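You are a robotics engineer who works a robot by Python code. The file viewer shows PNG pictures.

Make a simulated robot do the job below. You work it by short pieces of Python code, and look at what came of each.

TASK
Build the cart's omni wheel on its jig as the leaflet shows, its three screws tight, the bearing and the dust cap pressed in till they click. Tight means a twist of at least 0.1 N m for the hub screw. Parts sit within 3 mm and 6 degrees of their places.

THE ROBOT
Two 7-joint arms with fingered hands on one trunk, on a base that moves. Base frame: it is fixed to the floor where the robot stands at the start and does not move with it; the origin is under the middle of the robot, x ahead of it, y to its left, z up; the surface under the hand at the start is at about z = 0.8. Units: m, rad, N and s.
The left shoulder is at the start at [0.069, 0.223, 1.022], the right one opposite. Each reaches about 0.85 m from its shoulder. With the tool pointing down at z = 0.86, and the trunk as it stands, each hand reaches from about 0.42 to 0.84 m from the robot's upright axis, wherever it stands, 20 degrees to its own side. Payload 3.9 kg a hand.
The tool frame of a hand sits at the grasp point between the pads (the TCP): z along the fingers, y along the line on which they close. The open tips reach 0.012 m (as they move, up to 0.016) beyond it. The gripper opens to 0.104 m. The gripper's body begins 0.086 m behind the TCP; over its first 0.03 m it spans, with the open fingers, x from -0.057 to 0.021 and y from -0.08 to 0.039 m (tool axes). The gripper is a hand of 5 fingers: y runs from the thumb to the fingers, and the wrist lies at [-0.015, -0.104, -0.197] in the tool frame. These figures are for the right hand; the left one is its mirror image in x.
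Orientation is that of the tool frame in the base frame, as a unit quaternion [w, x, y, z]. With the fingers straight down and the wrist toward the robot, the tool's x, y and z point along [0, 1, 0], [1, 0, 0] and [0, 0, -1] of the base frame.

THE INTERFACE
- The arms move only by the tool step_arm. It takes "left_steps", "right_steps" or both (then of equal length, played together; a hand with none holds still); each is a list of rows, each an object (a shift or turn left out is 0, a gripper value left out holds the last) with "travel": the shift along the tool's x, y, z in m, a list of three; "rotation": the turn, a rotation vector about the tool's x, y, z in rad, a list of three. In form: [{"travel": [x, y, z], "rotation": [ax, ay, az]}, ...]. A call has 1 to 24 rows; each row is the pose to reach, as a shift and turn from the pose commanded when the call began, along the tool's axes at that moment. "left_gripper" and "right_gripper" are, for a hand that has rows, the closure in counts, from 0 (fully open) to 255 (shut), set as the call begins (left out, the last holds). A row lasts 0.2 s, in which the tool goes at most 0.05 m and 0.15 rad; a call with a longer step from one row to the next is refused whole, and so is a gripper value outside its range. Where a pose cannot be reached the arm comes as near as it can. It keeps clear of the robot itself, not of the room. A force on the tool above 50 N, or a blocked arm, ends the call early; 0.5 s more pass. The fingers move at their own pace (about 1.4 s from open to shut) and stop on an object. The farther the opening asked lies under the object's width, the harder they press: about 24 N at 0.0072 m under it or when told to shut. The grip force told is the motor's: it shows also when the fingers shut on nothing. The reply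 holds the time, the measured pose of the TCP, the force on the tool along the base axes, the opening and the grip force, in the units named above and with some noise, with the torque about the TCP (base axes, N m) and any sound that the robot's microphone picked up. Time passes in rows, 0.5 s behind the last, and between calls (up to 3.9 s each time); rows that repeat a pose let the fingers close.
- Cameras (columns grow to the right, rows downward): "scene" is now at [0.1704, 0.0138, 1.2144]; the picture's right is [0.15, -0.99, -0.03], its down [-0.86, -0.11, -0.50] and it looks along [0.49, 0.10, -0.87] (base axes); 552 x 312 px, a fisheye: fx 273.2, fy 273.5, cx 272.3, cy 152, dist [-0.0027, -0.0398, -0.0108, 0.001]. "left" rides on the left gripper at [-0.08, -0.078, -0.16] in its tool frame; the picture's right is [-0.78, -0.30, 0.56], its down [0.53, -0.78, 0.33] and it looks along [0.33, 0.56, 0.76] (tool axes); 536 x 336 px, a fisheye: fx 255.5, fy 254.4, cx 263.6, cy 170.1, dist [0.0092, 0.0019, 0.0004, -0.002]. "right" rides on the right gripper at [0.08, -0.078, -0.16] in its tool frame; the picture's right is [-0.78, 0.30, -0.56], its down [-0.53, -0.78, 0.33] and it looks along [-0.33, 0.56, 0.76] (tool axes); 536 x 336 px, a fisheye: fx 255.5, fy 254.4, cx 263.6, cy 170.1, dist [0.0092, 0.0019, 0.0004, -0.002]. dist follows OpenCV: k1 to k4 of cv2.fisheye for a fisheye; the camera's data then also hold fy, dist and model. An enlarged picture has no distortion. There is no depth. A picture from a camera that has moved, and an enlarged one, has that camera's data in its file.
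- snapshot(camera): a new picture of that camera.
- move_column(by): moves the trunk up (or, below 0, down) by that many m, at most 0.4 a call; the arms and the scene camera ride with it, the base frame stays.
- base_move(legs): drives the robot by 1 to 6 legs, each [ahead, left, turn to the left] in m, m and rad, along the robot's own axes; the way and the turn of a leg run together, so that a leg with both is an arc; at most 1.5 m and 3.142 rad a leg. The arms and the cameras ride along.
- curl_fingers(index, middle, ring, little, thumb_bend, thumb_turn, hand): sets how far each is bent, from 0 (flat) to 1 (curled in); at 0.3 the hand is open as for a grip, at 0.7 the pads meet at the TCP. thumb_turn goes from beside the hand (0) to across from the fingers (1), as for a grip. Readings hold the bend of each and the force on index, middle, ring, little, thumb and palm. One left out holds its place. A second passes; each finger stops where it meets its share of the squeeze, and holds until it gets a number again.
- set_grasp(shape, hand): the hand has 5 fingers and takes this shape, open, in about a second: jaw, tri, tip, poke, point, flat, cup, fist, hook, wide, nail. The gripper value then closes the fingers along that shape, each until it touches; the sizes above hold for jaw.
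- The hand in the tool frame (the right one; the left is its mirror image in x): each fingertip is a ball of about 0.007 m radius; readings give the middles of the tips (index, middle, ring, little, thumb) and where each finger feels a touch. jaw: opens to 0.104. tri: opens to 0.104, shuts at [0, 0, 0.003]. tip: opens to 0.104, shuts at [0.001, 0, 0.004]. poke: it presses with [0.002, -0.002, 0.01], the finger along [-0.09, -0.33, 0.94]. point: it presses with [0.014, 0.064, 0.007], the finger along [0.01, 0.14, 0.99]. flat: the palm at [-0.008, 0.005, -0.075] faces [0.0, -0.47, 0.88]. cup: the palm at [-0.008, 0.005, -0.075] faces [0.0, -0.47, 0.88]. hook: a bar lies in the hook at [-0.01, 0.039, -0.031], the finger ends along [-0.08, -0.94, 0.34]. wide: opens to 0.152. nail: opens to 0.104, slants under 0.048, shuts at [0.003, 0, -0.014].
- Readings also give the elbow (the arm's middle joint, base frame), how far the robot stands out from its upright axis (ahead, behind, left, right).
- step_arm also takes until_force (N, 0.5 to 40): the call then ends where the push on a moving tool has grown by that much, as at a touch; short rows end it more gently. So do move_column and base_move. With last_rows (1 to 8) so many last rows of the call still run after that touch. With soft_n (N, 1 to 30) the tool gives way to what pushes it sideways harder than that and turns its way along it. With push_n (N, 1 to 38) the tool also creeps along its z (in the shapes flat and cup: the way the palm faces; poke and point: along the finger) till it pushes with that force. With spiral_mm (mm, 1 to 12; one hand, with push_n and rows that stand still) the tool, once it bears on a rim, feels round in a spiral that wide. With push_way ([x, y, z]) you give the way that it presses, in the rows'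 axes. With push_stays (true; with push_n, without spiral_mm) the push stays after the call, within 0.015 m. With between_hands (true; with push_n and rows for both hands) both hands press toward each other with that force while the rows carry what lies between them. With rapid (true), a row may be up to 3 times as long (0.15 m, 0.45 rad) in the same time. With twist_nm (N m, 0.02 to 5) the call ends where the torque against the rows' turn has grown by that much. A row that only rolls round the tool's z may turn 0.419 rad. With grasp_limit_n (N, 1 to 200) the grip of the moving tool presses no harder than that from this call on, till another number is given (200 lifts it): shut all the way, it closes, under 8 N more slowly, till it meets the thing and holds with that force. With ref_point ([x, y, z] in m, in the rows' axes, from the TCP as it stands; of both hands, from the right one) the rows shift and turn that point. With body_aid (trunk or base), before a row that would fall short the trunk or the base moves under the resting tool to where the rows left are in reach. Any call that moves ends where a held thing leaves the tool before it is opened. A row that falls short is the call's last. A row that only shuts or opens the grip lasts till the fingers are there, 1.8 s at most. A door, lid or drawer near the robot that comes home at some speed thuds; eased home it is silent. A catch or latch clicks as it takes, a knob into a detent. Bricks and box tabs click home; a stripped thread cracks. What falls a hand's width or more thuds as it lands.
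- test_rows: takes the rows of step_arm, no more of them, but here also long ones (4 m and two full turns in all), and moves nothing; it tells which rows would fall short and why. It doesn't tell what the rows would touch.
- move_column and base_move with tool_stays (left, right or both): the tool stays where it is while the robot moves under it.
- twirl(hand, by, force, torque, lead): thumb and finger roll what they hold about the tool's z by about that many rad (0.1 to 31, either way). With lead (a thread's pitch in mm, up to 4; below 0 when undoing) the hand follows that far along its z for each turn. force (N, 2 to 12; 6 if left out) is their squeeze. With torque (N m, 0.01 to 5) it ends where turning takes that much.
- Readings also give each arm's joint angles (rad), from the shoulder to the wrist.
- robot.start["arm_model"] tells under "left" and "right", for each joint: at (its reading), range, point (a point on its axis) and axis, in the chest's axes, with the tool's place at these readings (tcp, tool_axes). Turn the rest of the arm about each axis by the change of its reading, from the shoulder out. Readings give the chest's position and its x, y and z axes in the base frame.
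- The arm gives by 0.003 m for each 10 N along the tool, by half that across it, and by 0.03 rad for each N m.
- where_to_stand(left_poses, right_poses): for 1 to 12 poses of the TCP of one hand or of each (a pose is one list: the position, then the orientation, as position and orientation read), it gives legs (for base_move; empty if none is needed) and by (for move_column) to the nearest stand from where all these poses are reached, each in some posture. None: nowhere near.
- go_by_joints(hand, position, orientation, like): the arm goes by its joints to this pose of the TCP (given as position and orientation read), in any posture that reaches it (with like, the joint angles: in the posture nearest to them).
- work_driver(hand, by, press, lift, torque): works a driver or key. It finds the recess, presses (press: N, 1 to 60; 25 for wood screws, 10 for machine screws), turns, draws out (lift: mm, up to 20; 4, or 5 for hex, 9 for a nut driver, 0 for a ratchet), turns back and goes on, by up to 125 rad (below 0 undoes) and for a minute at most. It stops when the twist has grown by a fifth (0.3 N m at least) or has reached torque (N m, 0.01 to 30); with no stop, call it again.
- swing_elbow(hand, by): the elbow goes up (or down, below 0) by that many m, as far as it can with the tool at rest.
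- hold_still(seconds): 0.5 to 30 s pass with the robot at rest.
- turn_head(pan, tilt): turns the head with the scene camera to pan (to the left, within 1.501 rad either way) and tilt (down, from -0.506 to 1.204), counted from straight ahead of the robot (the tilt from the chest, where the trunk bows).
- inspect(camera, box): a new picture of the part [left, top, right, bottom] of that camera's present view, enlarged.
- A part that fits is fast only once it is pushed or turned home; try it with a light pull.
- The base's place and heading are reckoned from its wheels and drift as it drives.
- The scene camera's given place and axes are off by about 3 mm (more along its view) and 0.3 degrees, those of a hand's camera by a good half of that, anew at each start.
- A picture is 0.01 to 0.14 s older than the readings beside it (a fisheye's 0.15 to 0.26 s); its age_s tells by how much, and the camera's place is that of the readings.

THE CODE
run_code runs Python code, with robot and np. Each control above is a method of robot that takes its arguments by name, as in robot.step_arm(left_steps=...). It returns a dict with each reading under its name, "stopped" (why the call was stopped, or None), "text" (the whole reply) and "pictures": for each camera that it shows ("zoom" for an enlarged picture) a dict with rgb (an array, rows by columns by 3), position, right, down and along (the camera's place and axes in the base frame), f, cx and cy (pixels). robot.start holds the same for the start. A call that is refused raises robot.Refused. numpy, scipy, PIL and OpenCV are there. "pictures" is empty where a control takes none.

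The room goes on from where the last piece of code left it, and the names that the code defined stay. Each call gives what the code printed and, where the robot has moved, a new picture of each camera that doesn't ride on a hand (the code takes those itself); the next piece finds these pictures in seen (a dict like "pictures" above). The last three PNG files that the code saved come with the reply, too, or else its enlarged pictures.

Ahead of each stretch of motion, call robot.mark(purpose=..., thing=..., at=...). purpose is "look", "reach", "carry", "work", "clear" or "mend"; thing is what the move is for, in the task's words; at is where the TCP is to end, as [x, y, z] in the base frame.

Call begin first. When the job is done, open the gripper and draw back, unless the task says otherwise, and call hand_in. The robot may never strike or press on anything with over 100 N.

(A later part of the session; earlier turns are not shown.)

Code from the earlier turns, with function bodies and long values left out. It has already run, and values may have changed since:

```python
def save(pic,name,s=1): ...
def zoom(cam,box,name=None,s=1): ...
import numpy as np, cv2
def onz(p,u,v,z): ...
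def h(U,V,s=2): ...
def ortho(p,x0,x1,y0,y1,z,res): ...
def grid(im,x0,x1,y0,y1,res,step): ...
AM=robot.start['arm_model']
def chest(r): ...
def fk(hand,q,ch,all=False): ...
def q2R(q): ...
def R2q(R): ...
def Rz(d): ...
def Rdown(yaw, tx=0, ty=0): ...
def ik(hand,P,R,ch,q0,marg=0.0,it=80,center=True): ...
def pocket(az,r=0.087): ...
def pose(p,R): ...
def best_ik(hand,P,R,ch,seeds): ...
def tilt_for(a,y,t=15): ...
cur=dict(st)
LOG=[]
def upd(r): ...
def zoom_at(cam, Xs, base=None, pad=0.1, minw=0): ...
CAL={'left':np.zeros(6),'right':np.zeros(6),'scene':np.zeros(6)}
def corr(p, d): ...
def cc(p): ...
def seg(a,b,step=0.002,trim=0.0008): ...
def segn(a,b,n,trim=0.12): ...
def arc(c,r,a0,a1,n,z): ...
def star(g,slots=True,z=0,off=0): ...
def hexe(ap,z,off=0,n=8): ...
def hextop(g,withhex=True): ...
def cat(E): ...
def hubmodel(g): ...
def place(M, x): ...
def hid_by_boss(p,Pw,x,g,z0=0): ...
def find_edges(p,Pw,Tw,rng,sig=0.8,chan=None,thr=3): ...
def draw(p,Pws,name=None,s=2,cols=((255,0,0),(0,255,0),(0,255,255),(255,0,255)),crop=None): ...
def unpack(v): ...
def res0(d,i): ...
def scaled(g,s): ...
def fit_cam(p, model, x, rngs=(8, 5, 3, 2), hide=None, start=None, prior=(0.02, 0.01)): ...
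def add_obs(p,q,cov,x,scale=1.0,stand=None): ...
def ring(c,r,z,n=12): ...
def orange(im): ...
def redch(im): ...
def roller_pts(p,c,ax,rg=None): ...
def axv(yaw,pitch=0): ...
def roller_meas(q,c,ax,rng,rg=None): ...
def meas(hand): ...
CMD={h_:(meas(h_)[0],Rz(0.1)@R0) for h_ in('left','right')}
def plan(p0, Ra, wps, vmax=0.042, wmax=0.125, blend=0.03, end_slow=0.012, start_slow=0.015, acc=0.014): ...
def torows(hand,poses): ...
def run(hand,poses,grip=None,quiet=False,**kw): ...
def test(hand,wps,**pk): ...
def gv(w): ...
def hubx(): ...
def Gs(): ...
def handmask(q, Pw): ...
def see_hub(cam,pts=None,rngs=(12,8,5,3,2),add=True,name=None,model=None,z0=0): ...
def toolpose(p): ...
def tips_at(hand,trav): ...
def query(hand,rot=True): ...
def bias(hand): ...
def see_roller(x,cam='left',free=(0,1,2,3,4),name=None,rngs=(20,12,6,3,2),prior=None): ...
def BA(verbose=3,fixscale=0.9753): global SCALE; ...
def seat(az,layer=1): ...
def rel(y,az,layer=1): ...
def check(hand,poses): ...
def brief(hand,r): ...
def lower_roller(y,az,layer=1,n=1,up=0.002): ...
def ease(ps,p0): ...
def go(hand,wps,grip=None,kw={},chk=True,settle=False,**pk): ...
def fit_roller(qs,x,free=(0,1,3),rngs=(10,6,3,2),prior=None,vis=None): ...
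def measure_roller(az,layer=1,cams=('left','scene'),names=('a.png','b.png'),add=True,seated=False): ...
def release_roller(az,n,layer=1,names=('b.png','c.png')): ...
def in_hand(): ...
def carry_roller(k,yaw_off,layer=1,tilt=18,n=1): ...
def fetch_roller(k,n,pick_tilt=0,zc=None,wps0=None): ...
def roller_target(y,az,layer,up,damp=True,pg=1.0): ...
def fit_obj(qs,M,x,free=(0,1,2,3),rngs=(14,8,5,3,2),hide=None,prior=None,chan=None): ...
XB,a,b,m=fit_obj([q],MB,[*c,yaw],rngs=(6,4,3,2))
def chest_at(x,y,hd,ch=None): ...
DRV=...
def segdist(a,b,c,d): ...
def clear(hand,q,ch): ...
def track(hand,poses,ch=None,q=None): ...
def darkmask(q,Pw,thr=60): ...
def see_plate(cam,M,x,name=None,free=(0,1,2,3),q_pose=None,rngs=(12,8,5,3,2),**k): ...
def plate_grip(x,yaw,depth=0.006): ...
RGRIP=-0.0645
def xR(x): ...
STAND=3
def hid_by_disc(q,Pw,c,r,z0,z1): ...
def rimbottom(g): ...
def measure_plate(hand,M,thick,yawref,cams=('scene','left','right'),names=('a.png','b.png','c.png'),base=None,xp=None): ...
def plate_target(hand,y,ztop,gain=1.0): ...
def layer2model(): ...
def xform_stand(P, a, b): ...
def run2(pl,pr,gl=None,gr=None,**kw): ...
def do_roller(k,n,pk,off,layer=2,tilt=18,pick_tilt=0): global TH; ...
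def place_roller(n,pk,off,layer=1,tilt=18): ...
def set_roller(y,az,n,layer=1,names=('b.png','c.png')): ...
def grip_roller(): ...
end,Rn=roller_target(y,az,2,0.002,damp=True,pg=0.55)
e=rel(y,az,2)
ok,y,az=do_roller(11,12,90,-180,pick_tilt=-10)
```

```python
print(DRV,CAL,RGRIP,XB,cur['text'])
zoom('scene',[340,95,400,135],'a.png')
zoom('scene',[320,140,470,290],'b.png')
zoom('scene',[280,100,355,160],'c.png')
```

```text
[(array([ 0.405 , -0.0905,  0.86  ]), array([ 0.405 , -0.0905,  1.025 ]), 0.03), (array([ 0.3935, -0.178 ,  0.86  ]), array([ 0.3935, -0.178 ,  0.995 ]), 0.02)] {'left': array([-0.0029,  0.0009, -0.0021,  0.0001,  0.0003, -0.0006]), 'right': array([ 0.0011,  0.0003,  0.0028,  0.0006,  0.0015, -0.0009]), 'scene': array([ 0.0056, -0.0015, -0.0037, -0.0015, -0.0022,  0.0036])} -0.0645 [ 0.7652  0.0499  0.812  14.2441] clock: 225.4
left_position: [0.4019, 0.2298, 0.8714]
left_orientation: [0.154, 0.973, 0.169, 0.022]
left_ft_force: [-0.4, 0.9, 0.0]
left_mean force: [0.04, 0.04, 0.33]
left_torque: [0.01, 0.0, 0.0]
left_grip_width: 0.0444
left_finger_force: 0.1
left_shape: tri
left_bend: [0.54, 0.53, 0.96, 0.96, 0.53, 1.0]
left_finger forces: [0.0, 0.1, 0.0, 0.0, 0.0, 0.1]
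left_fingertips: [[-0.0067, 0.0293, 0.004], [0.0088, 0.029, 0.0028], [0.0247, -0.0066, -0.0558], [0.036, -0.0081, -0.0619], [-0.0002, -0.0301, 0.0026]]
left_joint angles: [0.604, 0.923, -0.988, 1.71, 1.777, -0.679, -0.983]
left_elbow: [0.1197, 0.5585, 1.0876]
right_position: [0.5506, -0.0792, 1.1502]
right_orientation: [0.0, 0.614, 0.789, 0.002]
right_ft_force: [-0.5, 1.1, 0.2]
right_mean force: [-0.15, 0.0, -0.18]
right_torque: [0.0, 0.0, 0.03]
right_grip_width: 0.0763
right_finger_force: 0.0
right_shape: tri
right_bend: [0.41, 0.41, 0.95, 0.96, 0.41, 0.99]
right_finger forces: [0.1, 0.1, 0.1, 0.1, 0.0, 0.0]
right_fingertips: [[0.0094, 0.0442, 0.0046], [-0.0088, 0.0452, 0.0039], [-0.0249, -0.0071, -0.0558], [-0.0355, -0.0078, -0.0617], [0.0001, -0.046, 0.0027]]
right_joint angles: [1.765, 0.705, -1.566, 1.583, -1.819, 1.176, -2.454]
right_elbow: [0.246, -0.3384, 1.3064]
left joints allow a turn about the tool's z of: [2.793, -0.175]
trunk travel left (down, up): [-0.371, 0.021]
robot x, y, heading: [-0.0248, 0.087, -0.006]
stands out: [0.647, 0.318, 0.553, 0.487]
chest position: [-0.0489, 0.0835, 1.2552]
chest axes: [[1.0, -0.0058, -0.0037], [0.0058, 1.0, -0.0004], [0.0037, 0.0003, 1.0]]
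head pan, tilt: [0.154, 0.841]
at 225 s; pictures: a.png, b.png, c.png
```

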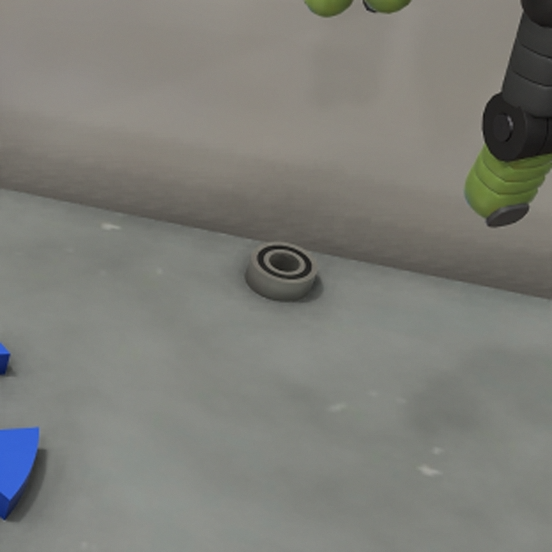

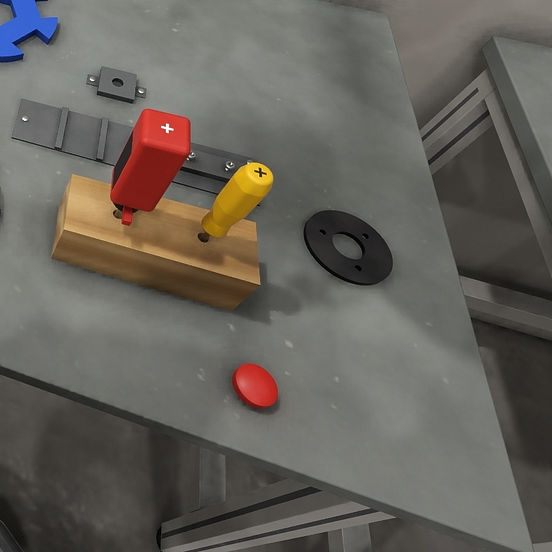

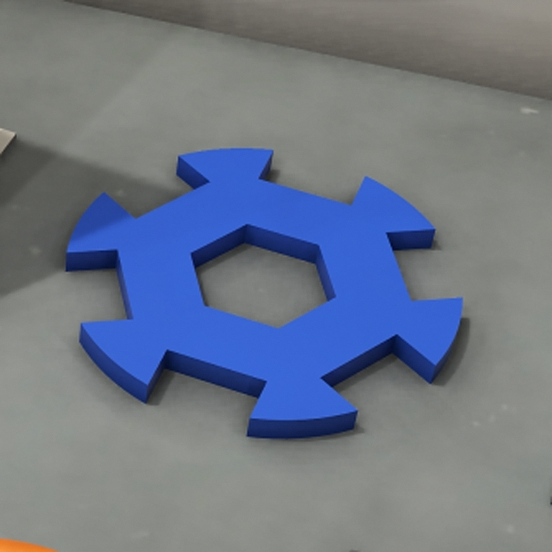

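```python
z1=zoom('scene',[430,100,520,190],'a.png',2); z1['cam']='scene'
z2=zoom('scene',[100,55,200,155],'b.png',2); z2['cam']='scene'
pr=robot.snapshot(camera='right')['pictures']['right']; save(pr,'c.png',2)
for hd in('left','right'): print(hd,fk(hd,cur[hd+'_joint angles'],chest(cur),True)[2], AM[hd]['range'])
```

```text
left [[-0.0098  0.2353  1.2556]
 [-0.0094  0.3048  1.2557]
 [ 0.0246  0.3831  1.2069]
 [ 0.1204  0.5555  1.0883]
 [ 0.2042  0.5105  1.0617]
 [ 0.363   0.3843  1.0273]
 [ 0.3779  0.3418  0.9957]] [[-1.15192, 2.96706], [-0.40143, 2.56563], [-2.56563, 2.56563], [0.03491, 2.51327], [-2.86234, 2.86234], [-2.00713, 2.00713], [-3.00197, 3.00197]]
right [[-0.0115 -0.0718  1.2552]
 [-0.0119 -0.1413  1.2552]
 [ 0.0612 -0.2054  1.2694]
 [ 0.2447 -0.3399  1.3052]
 [ 0.3207 -0.2786  1.3205]
 [ 0.4503 -0.1211  1.3467]
 [ 0.4826 -0.1128  1.3029]] [[-1.15192, 2.96706], [-0.40143, 2.56563], [-2.56563, 2.56563], [0.03491, 2.51327], [-2.86234, 2.86234], [-2.00713, 2.00713], [-3.00197, 3.00197]]
at 225 s; pictures: a.png, b.png, c.png
```

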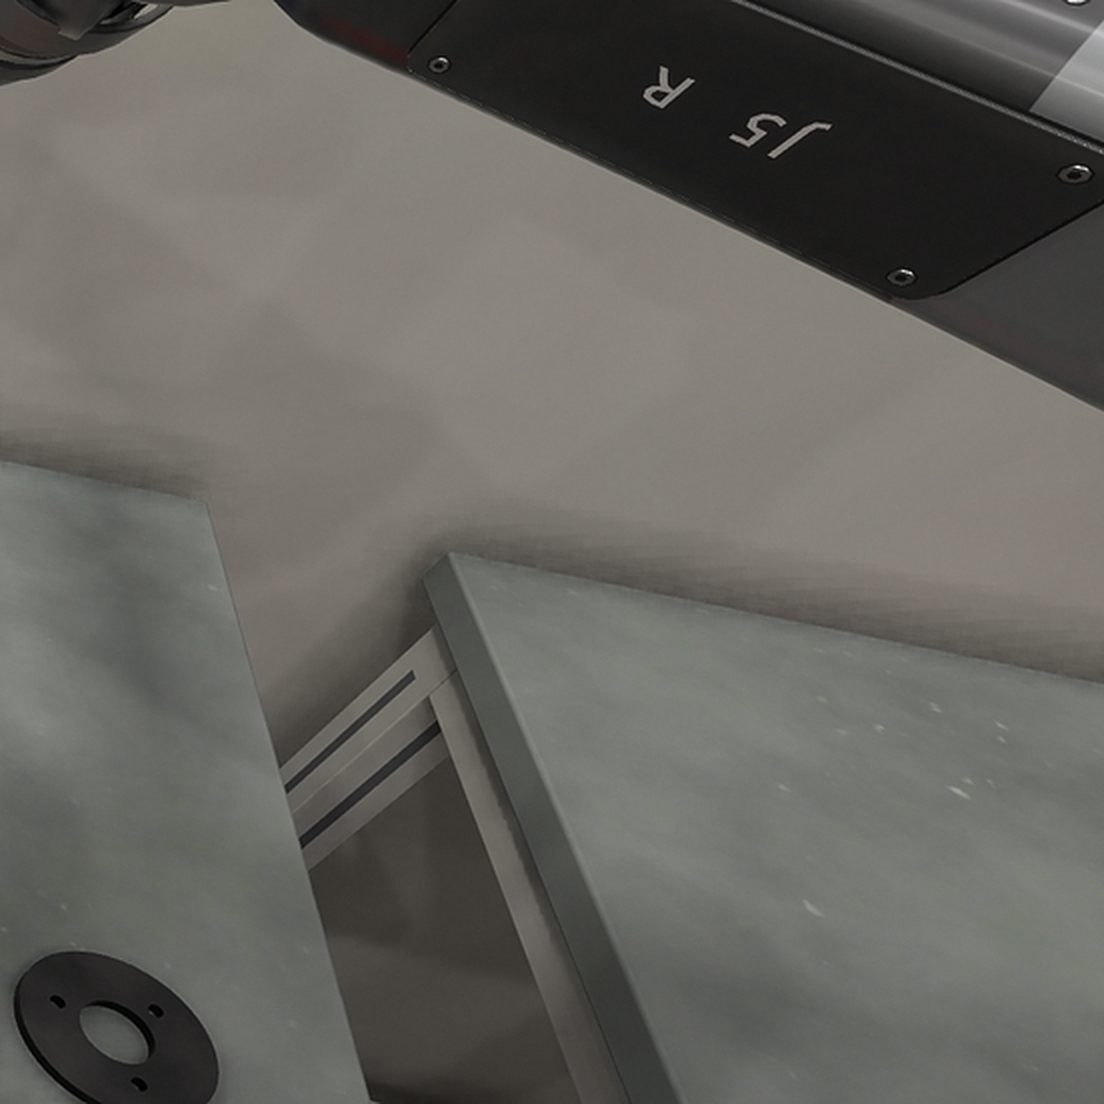

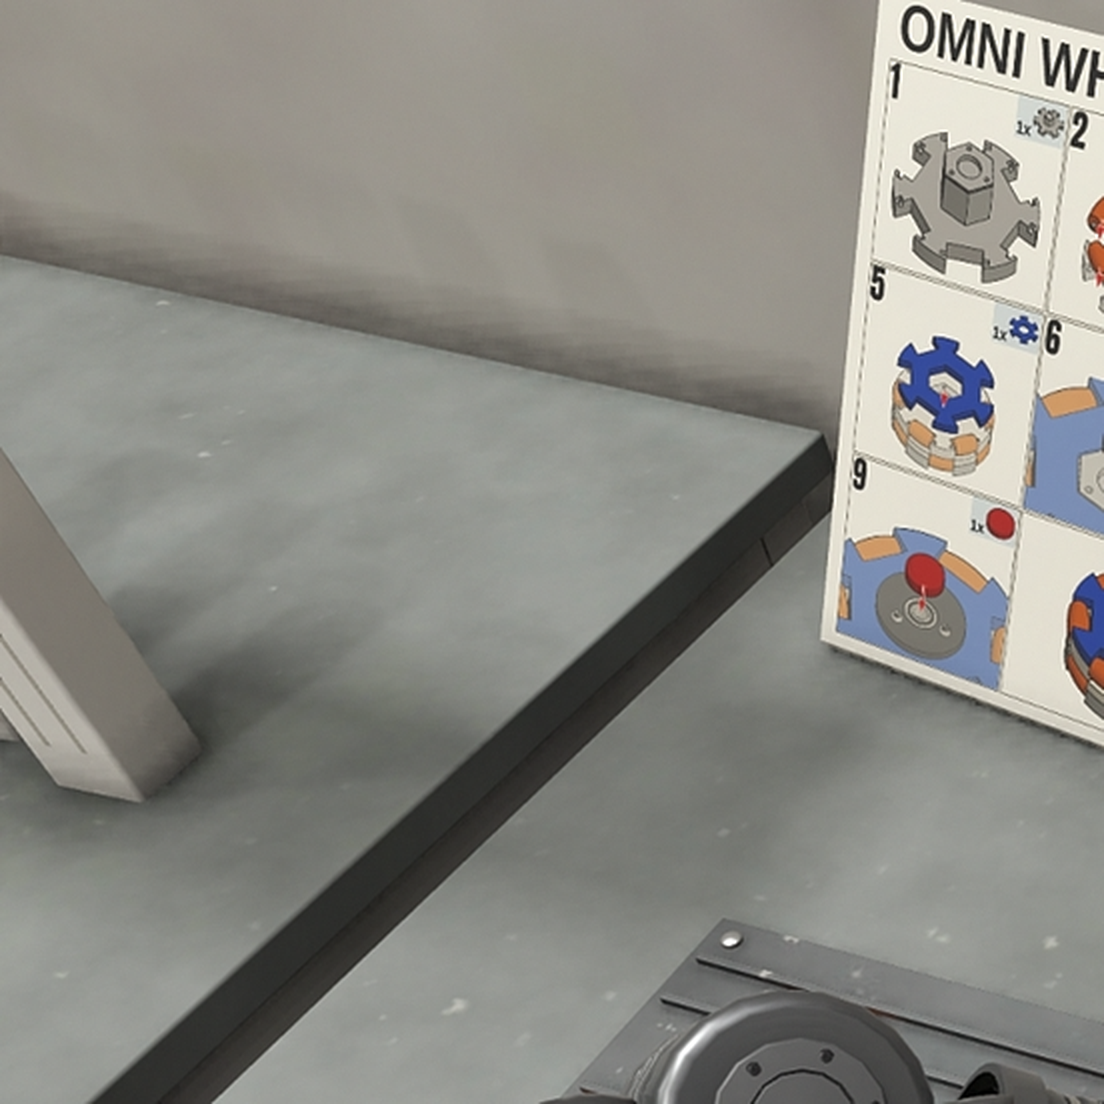

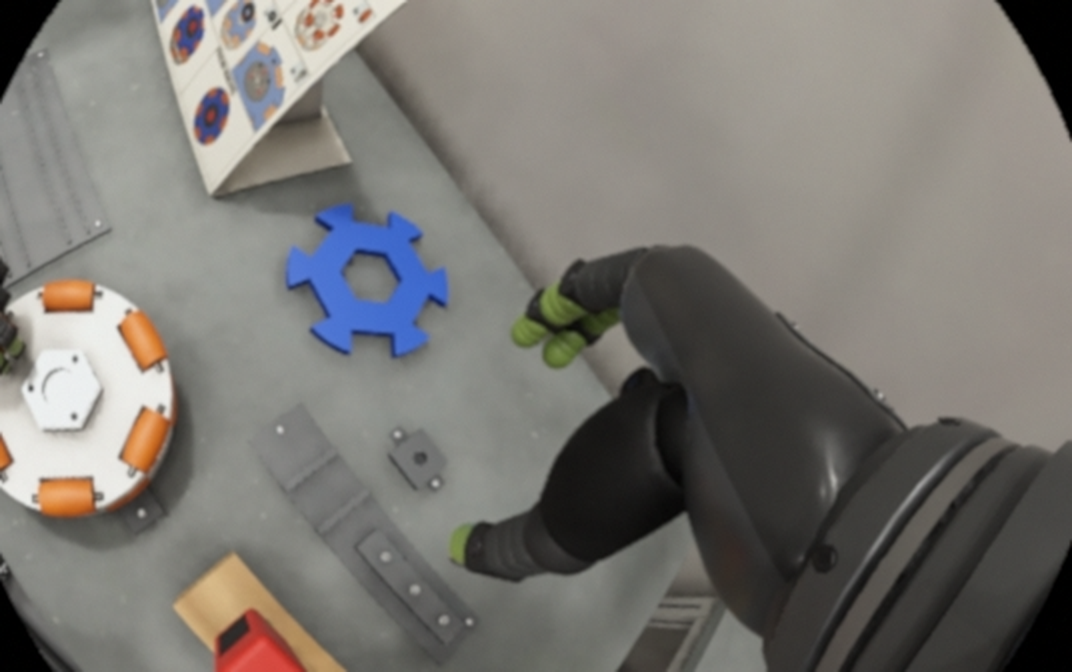

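```python
print(robot.start['chest position'],robot.start['chest axes'],robot.start['robot x, y, heading'],robot.start['trunk travel left (down, up)'],robot.start['stands out'])
seenst=set()
for l in LOG:
    if 'chest position' in l:
        k=(tuple(np.round(l['robot x, y, heading'],2)),round(l['chest position'][2],2))
        if k not in seenst: seenst.add(k); print(l['clock'],l['robot x, y, heading'],l['chest position'],l['chest axes'][0],l['stands out'])
zb=zoom_at('scene',ring([0.895,-0.17],0.04,0.805),minw=20); save(zb,'a.png',2)
pl_=robot.snapshot(camera='left')['pictures']['left']; save(pl_,'b.png',2)
print(Gs())
```

```text
[0.0304, 0.0014, 1.0295] [[0.9783, -0.0003, -0.2073], [0.0, 1.0, -0.0015], [0.2073, 0.0015, 0.9783]] [-0.001, -0.0029, 0.002] [-0.15, 0.241] [0.513, 0.432, 0.6, 0.368]
3.4 [-0.001, -0.0029, 0.002] [-0.0283, 0.0032, 1.2543] [1.0, 0.0, -0.0037] [0.513, 0.319, 0.586, 0.376]
5.1 [-0.0487, 0.0597, 0.002] [-0.0787, 0.0655, 1.2537] [1.0, -0.0005, -0.0025] [0.512, 0.32, 0.587, 0.374]
67.1 [-0.0484, 0.0594, 0.002] [-0.077, 0.0635, 1.2559] [1.0, -0.0008, -0.0039] [0.604, 0.319, 0.557, 0.376]
95.6 [0.0861, -0.0499, -0.001] [0.0596, -0.0456, 1.2539] [1.0, -0.0025, -0.0044] [0.54, 0.319, 0.582, 0.376]
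121.8 [0.0859, -0.0498, -0.001] [0.0586, -0.0446, 1.2584] [1.0, -0.0023, -0.0044] [0.642, 0.316, 0.583, 0.327]
123.9 [-0.0248, 0.0871, -0.006] [-0.0478, 0.0877, 1.2575] [1.0, -0.0056, -0.0041] [0.642, 0.316, 0.583, 0.328]
168.4 [-0.0248, 0.087, -0.006] [-0.0473, 0.0855, 1.2549] [1.0, -0.0057, -0.0041] [0.661, 0.317, 0.515, 0.487]
{'R': 0.09753, 'rin': np.float64(0.06859317873235693), 'w': np.float64(0.024937288932837143), 's0': np.float64(0.0816466512296566), 's1': np.float64(0.0883520883492228), 'sw': np.float64(0.032949366409730715), 'H': np.float64(0.04585088356521253), 'ap': 0.028771349999999998, 'rh': np.float64(0.026998161374000438), 'hr': np.float64(0.002943679827185138), 'bore': np.float64(0.01621982953823215)}
at 225 s; pictures: a.png, b.png
```

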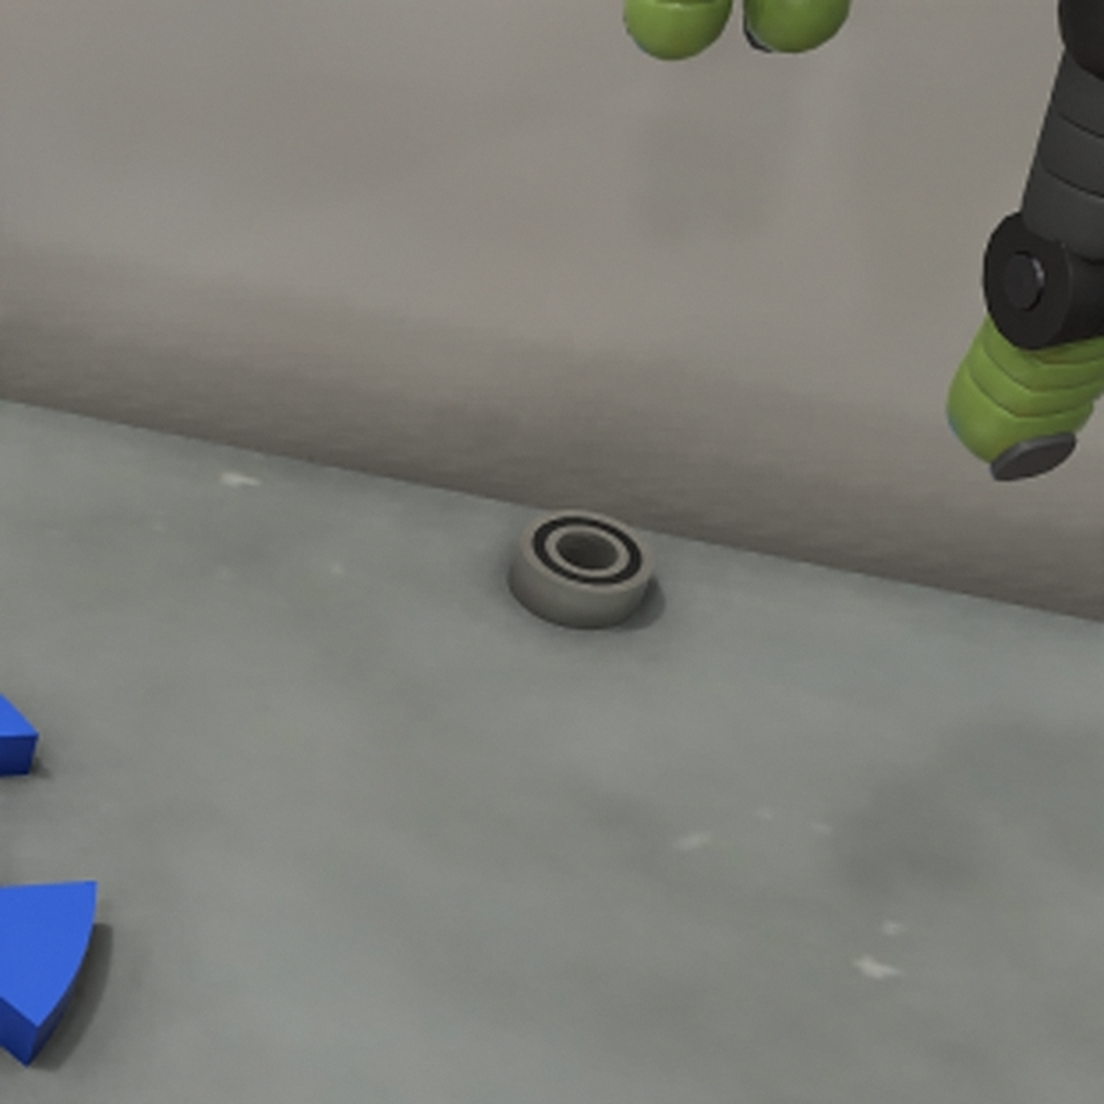

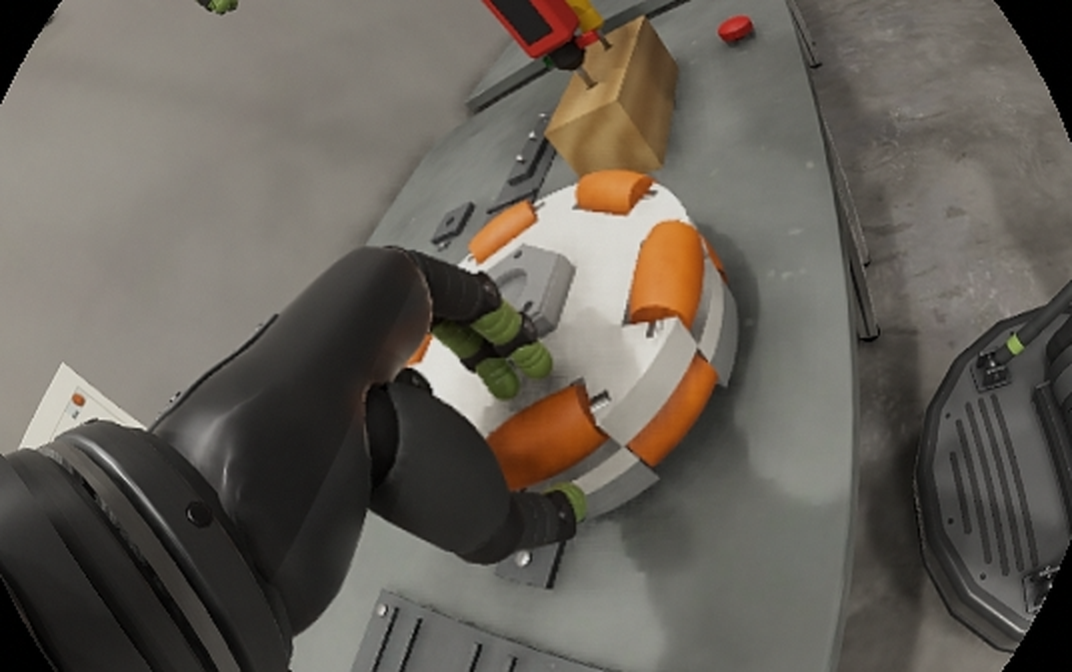

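```python
pl_['cam']='left'; q=cc(pl_)
for z in(0.2,0.25,0.3):
    print(z,[np.round(onz(q,*h(u,v),z),3) for u,v in[(995,370),(1045,590),(917,480),(960,350),(1000,640)]])
for u,v in[(1015,345),(1068,292)]:
    print([np.round(onz(q,*h(u,v),z),3) for z in(0.3,0.35,0.4,0.45,0.5)])
print('leg foot',onz(q,*h(868,335),0),onz(q,*h(815,63),0))
zoom('left',[430,110,536,336],'a.png',2)
zoom('left',[340,0,420,60],'b.png',2)
zoom('left',[230,0,340,70],'c.png',2)
```

```text
0.2 [array([ 0.055, -0.113,  0.2  ]), array([0.066, 0.242, 0.2  ]), array([0.233, 0.03 , 0.2  ]), array([ 0.102, -0.17 ,  0.2  ]), array([0.142, 0.292, 0.2  ])]
0.25 [array([ 0.069, -0.086,  0.25 ]), array([0.08 , 0.247, 0.25 ]), array([0.237, 0.048, 0.25 ]), array([ 0.113, -0.139,  0.25 ]), array([0.151, 0.294, 0.25 ])]
0.3 [array([ 0.084, -0.059,  0.3  ]), array([0.094, 0.252, 0.3  ]), array([0.24 , 0.066, 0.3  ]), array([ 0.125, -0.109,  0.3  ]), array([0.16 , 0.296, 0.3  ])]
[array([ 0.038, -0.087,  0.3  ]), array([ 0.056, -0.058,  0.35 ]), array([ 0.074, -0.029,  0.4  ]), array([0.091, 0.   , 0.45 ]), array([0.109, 0.029, 0.5  ])]
[array([-0.09, -0.14,  0.3 ]), array([-0.063, -0.108,  0.35 ]), array([-0.036, -0.075,  0.4  ]), array([-0.009, -0.042,  0.45 ]), array([ 0.018, -0.009,  0.5  ])]
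leg foot [ 0.2463 -0.4022  0.    ] [-0.0035 -1.7524  0.    ]
at 225 s; pictures: a.png, b.png, c.png
```

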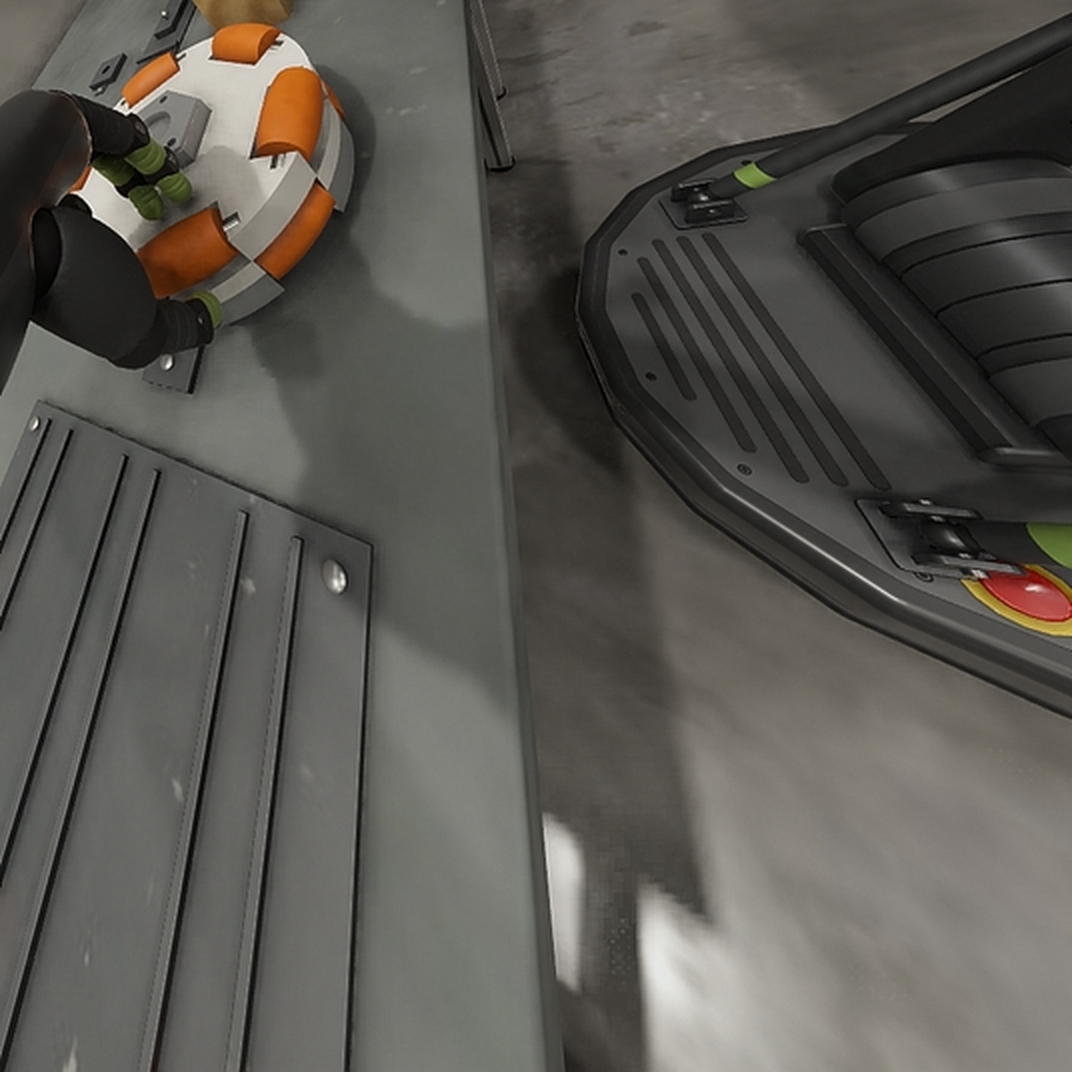

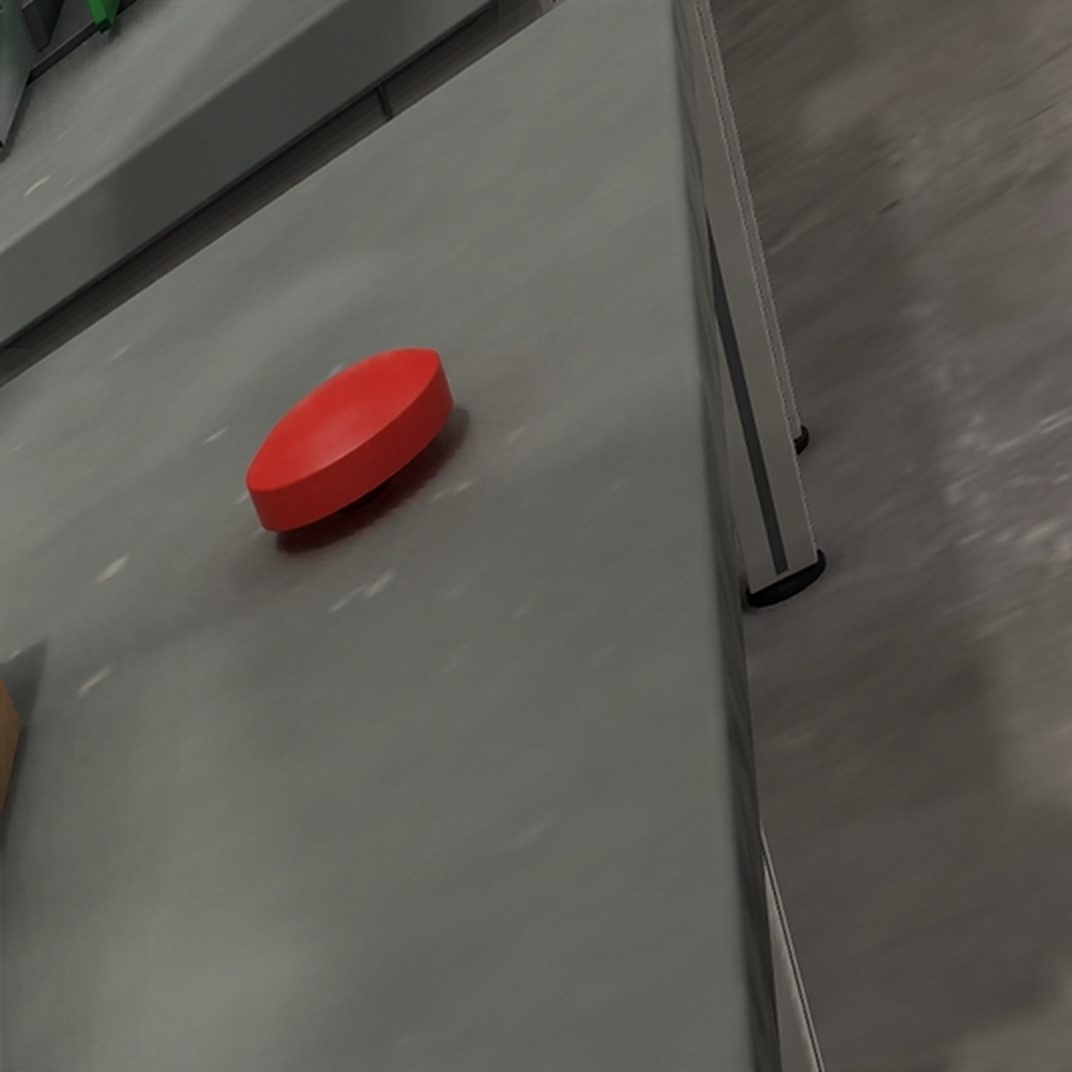

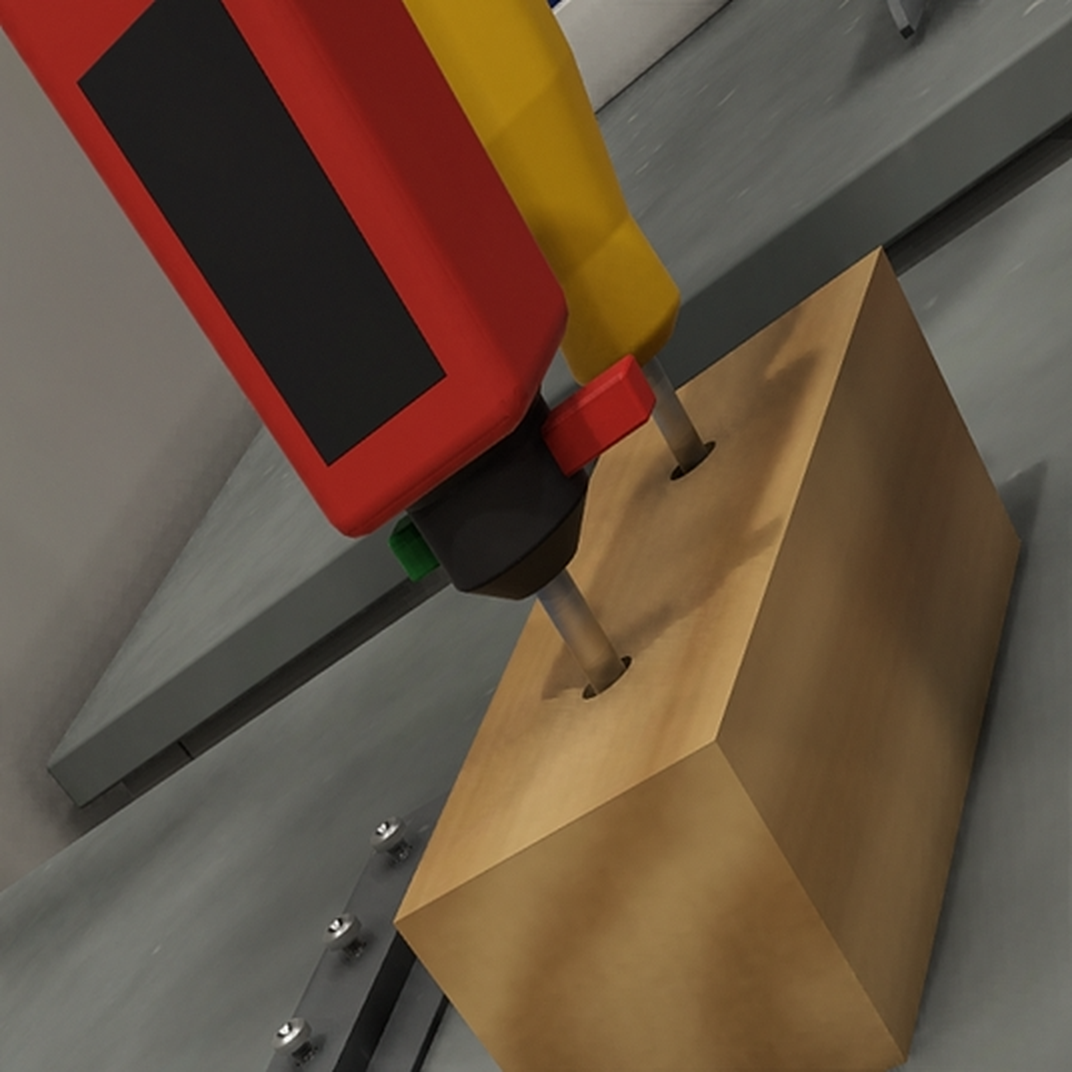

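```python
KEEP={}
def keep(key,cam,pts,pad=0.1,minw=0):
    z=zoom_at(cam,pts,pad=pad,minw=minw); z['stand']=STAND; KEEP.setdefault(key,[]).append(z); return z
for cam in('left','scene'):
    keep('cap',cam,ring([0.27,-0.235],0.04,0.81),minw=50)
    keep('driver',cam,np.vstack([ring([0.405,-0.09],0.04,0.86),ring([0.405,-0.09],0.04,1.03 if cam=='scene' else 0.95)]),minw=50)
for cam in('left','right','scene'):
    keep('screws',cam,np.array([[0.547,-0.14,0.82],[0.529,-0.27,0.81]]),minw=50)
keep('disc','scene',ring([0.445,-0.37],0.06,0.805),minw=50)
keep('driver','right',ring([0.405,-0.09],0.05,1.0),minw=50)
qb=cc(zb)
def nearhalf(q,c,r,z,n=14,span=160):
    a=np.degrees(np.arctan2(*(np.array(q['position'][:2])-c[:2])[::-1])); return arc([0,0],r,a-span/2,a+span/2,n,z)
print(onz(qb,*h(586,550),0.812))
for H in (0.012,):
    MBR=cat([arc([0,0],r,0,345,24,0) for r in(0.0130,0.0098,0.007)])
    xb,a,b,m=fit_obj([qb],MBR,np.r_[onz(qb,*h(586,550),0.8+H),0],free=(0,1),rngs=(4,3,2)); print(xb,a,b,m)
    draw(qb,[place(MBR,xb)[0],ring(xb,0.016,xb[2],36),ring(xb,0.016,0.8,36)],'a.png')
e1,e2=onz(qb,*h(0,398),0.8),onz(qb,*h(1103,621),0.8); print(e1,e2); t_=(e2-e1)/np.linalg.norm(e2-e1); print('dist to back edge',np.cross(t_,xb[:3]-e1)[2])
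```

```text
[ 0.9015 -0.1741  0.812 ]
[ 0.9013 -0.1743  0.812   0.    ] 67 72 0.26
[ 0.9575 -0.0339  0.8   ] [ 0.9084 -0.3028  0.8   ]
dist to back edge -0.03004377760003906
at 225 s; pictures: a.png
```

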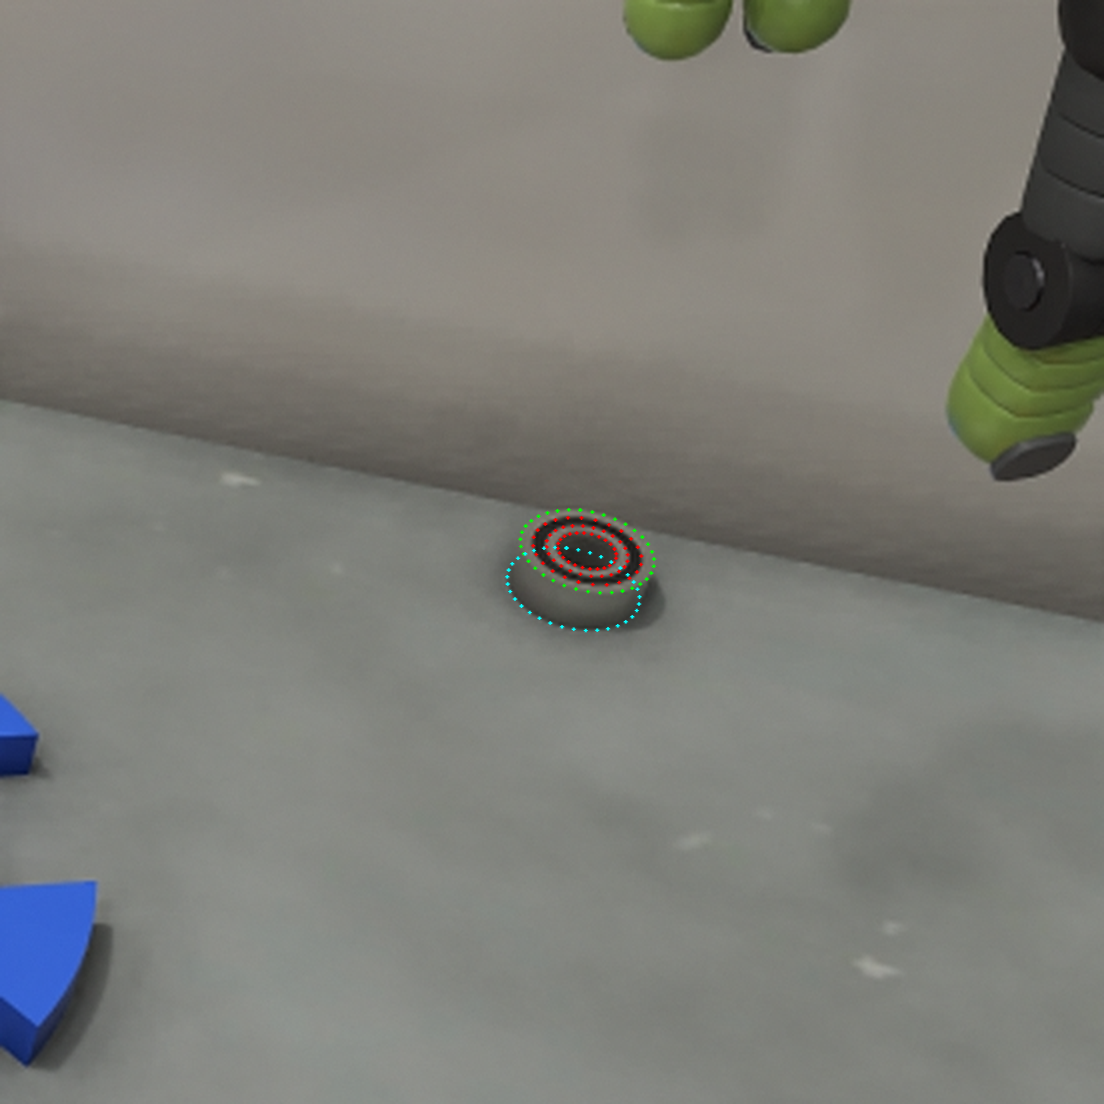

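```python
XBR=xb.copy()
rng_=np.random.default_rng(0)
def seeds(hand,n=10):
    lim=np.array(AM[hand]['range']); return [np.array(cur[hand+'_joint angles'])]+[lim.mean(1)+(rng_.random(7)-0.5)*(lim[:,1]-lim[:,0])*0.8 for i in range(n)]
def sols(hand,P,R,ch,n=12):
    out=[]
    for s in seeds(hand,n):
        q,e,m=ik(hand,np.array(P,float),R,ch,s)
        if e<1e-3 and not any(np.abs(q-o[0]).max()<0.8 for o in out): out.append((q,m,clear(hand,q,ch),fk(hand,q,ch,True)[2][3]))
    return out
Rb=Rdown(77,0,-40); print(Rb)
Pb=XBR[:3]+[0,0,-0.002]-Rb@[0.001,0,0.004]
for st_ in[(0.13,-0.02,15),(0.12,-0.02,22),(0.14,0,20)]:
    ch=chest_at(*st_); print(st_, 'sh->wrist',np.linalg.norm(Pb+Rb@[-0.015,-0.104,-0.197]-fk('right',np.zeros(7),ch,True)[2][1]))
    for s in sols('right',Pb,Rb,ch): print('  R',np.round(s[0],2),round(s[1],2),round(s[2],3),np.round(s[3],2))
    for yw in(14.2,-45.8):
        for s in sols('left',plate_grip(XB,yw,0.005),Rdown(yw),ch,6): print('  L',yw,np.round(s[0],2),round(s[1],2),round(s[2],3),np.round(s[3],2))
```

```text
[[-0.7464  0.225   0.6263]
 [ 0.1723  0.9744 -0.1446]
 [-0.6428  0.     -0.766 ]]
(0.13, -0.02, 15) sh->wrist 0.6276218063890269
  R [ 1.22  0.38 -2.37  0.35 -2.61 -0.42 -2.55] 0.2 0.13 [ 0.51 -0.27  1.13]
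  R [ 1.11  0.42 -1.7   0.35 -0.36  0.41  0.88] 0.32 0.119 [ 0.5  -0.28  1.12]
  R [ 0.99  0.12  0.97  0.35  0.2  -0.77 -2.31] 0.32 0.065 [ 0.48 -0.22  1.09]
  R [ 0.92  0.3  -0.27  0.35 -1.89  0.62  1.08] 0.32 0.076 [ 0.48 -0.26  1.08]
  R [ 0.95  0.35 -0.58  0.35  1.53 -0.57 -2.04] 0.32 0.085 [ 0.48 -0.27  1.09]
  L 14.2 [ 0.95 -0.15 -1.3   0.83  0.29 -1.06  1.14] 0.26 0.126 [0.36 0.2  1.07]
  L -45.8 [ 1.07 -0.06 -1.21  0.46  1.48 -0.77 -0.81] 0.35 0.216 [0.38 0.23 1.1 ]
  L -45.8 [ 1.19 -0.04 -1.74  0.46 -1.1   0.64  2.29] 0.36 0.216 [0.39 0.24 1.13]
(0.12, -0.02, 22) sh->wrist 0.6137758419722114
  R [ 1.25  0.61 -2.24  0.6  -2.57 -0.31 -2.71] 0.29 0.167 [ 0.52 -0.29  1.16]
  R [1.23 0.14 2.16 0.6  2.48 0.82 0.39] 0.38 0.1 [ 0.52 -0.17  1.14]
  R [ 0.9   0.64 -1.05  0.61 -1.21  0.41  1.27] 0.57 0.122 [ 0.49 -0.31  1.09]
  R [ 1.12  0.66 -1.77  0.61 -0.23  0.29  0.86] 0.57 0.154 [ 0.51 -0.31  1.13]
  L 14.2 [ 1.04 -0.39 -1.48  0.47  0.49 -0.87  1.07] 0.01 0.11 [0.34 0.15 1.11]
  L 14.2 [ 1.15 -0.4  -1.88  0.47 -2.28  0.8  -1.96] 0.0 0.113 [0.35 0.15 1.13]
(0.14, 0, 20) sh->wrist 0.603353126231019
  R [ 1.26  0.67 -2.17  0.73 -2.6  -0.26 -2.78] 0.22 0.18 [ 0.53 -0.3   1.16]
  R [ 0.91  0.7  -1.18  0.73 -1.13  0.36  1.31] 0.69 0.137 [ 0.5  -0.32  1.1 ]
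  R [ 1.17  0.71 -1.9   0.73  0.01  0.24  0.69] 0.66 0.171 [ 0.52 -0.31  1.15]
  R [ 0.68  0.34  0.17  0.73  0.87 -0.81 -1.94] 0.69 0.032 [ 0.47 -0.24  1.03]
  R [ 0.69  0.51 -0.32  0.73 -1.89  0.64  1.34] 0.69 0.073 [ 0.47 -0.29  1.04]
  L 14.2 [ 0.99 -0.29 -1.45  0.71  0.38 -1.01  1.17] 0.11 0.125 [0.36 0.19 1.09]
  L -45.8 [ 1.11 -0.28 -1.23  0.19  1.58 -0.76 -0.98] 0.12 0.216 [0.38 0.2  1.12]
  L -45.8 [ 1.15 -0.27 -1.66  0.19 -1.11  0.72  2.15] 0.13 0.216 [0.38 0.21 1.13]
  L -45.8 [ 1.15 -0.39  1.79  0.06  1.85  0.78  1.97] 0.01 0.216 [0.38 0.2  1.12]
at 225 s; pictures: none, as the robot has not moved
```

```python
def dense(p0,R0_,wps): return plan(np.array(p0,float),R0_,wps,vmax=0.03,wmax=0.09,start_slow=0.03,end_slow=0.03)
def trk(hand,start,wps,ch,q=None,label=''):
    out=track(hand,dense(*start,wps),ch,q); q=out[-1][0]
    print('   %s %s maxerr %.4f minmarg %.2f minclear %.3f end'%(hand,label,max(o[1] for o in out),min(o[2] for o in out),min(o[3] for o in out)),np.round(q,2),np.round(out[-1][4],2)); return q
def carried(pose,st_):
    bx,by,bh=cur['robot x, y, heading']; R=Rz(st_[2]-np.degrees(bh)); return np.array([st_[0],st_[1],0])+R@(pose[0]-[bx,by,0]),R@pose[1]
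Rb=Rdown(-78,0,32); print(Rb)
Pb=XBR[:3]+[0,0,-0.002]-Rb@[0.001,0,0.004]
for st_ in[(0.15,0.08,12),(0.14,0.06,18),(0.16,0.10,15)]:
    ch=chest_at(*st_); print(st_, 'sh->wrist',np.linalg.norm(Pb+Rb@[-0.015,-0.104,-0.197]-fk('right',np.zeros(7),ch,True)[2][1]))
    q=trk('right',carried(CMD['right'],st_),[(Pb+[-0.08,0,0.10],Rb),(Pb+[-0.015,0,0.04],Rb),(Pb,Rb)],ch,label='bearing')
    c0=carried(CMD['left'],st_)
    for yw,yw2 in[(14.2,-40.5),(-45.8,-100.5),(-45.8,-40.5)]:
        Pg=plate_grip(XB,yw,0.005)
        q=trk('left',c0,[(c0[0]+[0,0,0.08],c0[1]),(Pg+[0,0,0.07],Rdown(yw)),(Pg,Rdown(yw))],ch,label='pick %d'%yw)
        Ph_=plate_grip(np.r_[hubx()[:2],0.893],yw2,0.005)
        q=trk('left',(Pg,Rdown(yw)),[(Pg+[-0.03,0,0.11],Rdown(yw)),(Ph_+[0,0,0.03],Rdown(yw2)),(Ph_,Rdown(yw2))],ch,q,label='   place %d'%yw2)
```

```text
[[ 0.8295  0.2079  0.5183]
 [ 0.1763 -0.9781  0.1102]
 [ 0.5299  0.     -0.848 ]]
(0.15, 0.08, 12) sh->wrist 0.6208230679598075
   right bearing maxerr 0.0000 minmarg 0.23 minclear 0.077 end [ 1.1   0.36 -1.59  0.5  -2.6   0.93 -0.67] [ 0.5  -0.18  1.11]
   left pick 14 maxerr 0.0000 minmarg 0.05 minclear 0.132 end [ 0.86 -0.35 -1.15  0.71  0.05 -1.13  1.18] [0.37 0.22 1.06]
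   left    place -40 maxerr 0.0023 minmarg 0.05 minclear 0.085 end [ 0.51  0.82 -1.21  2.43  0.45 -1.17  0.52] [0.19 0.54 1.05]
   left pick -45 maxerr 0.0000 minmarg 0.34 minclear 0.216 end [ 1.   -0.06 -1.25  0.71  1.18 -0.74 -0.39] [0.4  0.32 1.09]
   left    place -100 maxerr 0.0000 minmarg 0.41 minclear 0.199 end [ 0.92  0.73 -1.3   1.91  1.58 -1.15 -0.97] [0.28 0.54 1.1 ]
   left pick -45 maxerr 0.0000 minmarg 0.34 minclear 0.216 end [ 1.   -0.06 -1.25  0.71  1.18 -0.74 -0.39] [0.4  0.32 1.09]
   left    place -40 maxerr 0.0021 minmarg 0.05 minclear 0.173 end [ 0.67  0.85 -1.39  2.43  0.44 -1.12  0.64] [0.21 0.56 1.08]
(0.14, 0.06, 18) sh->wrist 0.6105861102695269
   right bearing maxerr 0.0000 minmarg 0.23 minclear 0.104 end [ 1.09  0.5  -1.61  0.65 -2.59  1.   -0.59] [ 0.52 -0.2   1.12]
   left pick 14 maxerr 0.0250 minmarg 0.05 minclear 0.137 end [ 0.97 -0.35 -1.41  0.66  0.3  -1.05  1.24] [0.36 0.22 1.09]
   left    place -40 maxerr 0.0015 minmarg 0.05 minclear 0.085 end [ 1.12  0.81 -1.79  2.34  0.52 -0.9   0.78] [0.22 0.55 1.15]
   left pick -45 maxerr 0.0000 minmarg 0.08 minclear 0.216 end [ 1.07 -0.32 -1.16  0.25  1.38 -0.73 -0.81] [0.38 0.24 1.12]
   left    place -100 maxerr 0.0000 minmarg 0.24 minclear 0.199 end [ 0.95  0.62 -1.29  1.78  1.63 -1.23 -1.09] [0.25 0.51 1.1 ]
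   left pick -45 maxerr 0.0000 minmarg 0.08 minclear 0.216 end [ 1.07 -0.32 -1.16  0.25  1.38 -0.73 -0.81] [0.38 0.24 1.12]
   left    place -40 maxerr 0.0000 minmarg 0.13 minclear 0.173 end [ 0.76  0.82 -1.4   2.34  0.58 -1.04  0.51] [0.17 0.54 1.09]
(0.16, 0.1, 15) sh->wrist 0.6006646167572706
   right bearing maxerr 0.0000 minmarg 0.22 minclear 0.106 end [ 1.09  0.56 -1.62  0.76 -2.61  1.   -0.57] [ 0.52 -0.2   1.12]
   left pick 14 maxerr 0.0263 minmarg 0.05 minclear 0.142 end [ 0.93 -0.35 -1.39  0.73  0.23 -1.14  1.31] [0.39 0.25 1.08]
   left    place -40 maxerr 0.0023 minmarg 0.05 minclear 0.085 end [ 1.08  0.73 -1.83  2.41  0.36 -1.06  0.96] [0.28 0.57 1.13]
   left pick -45 maxerr 0.0000 minmarg 0.24 minclear 0.216 end [ 1.   -0.16 -1.27  0.65  1.16 -0.73 -0.39] [0.4  0.32 1.09]
   left    place -100 maxerr 0.0000 minmarg 0.32 minclear 0.199 end [ 0.93  0.64 -1.33  1.9   1.54 -1.15 -0.92] [0.29 0.55 1.1 ]
   left pick -45 maxerr 0.0000 minmarg 0.24 minclear 0.216 end [ 1.   -0.16 -1.27  0.65  1.16 -0.73 -0.39] [0.4  0.32 1.09]
   left    place -40 maxerr 0.0000 minmarg 0.05 minclear 0.173 end [ 0.69  0.74 -1.43  2.41  0.41 -1.18  0.65] [0.22 0.56 1.06]
at 225 s; pictures: none, as the robot has not moved
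```

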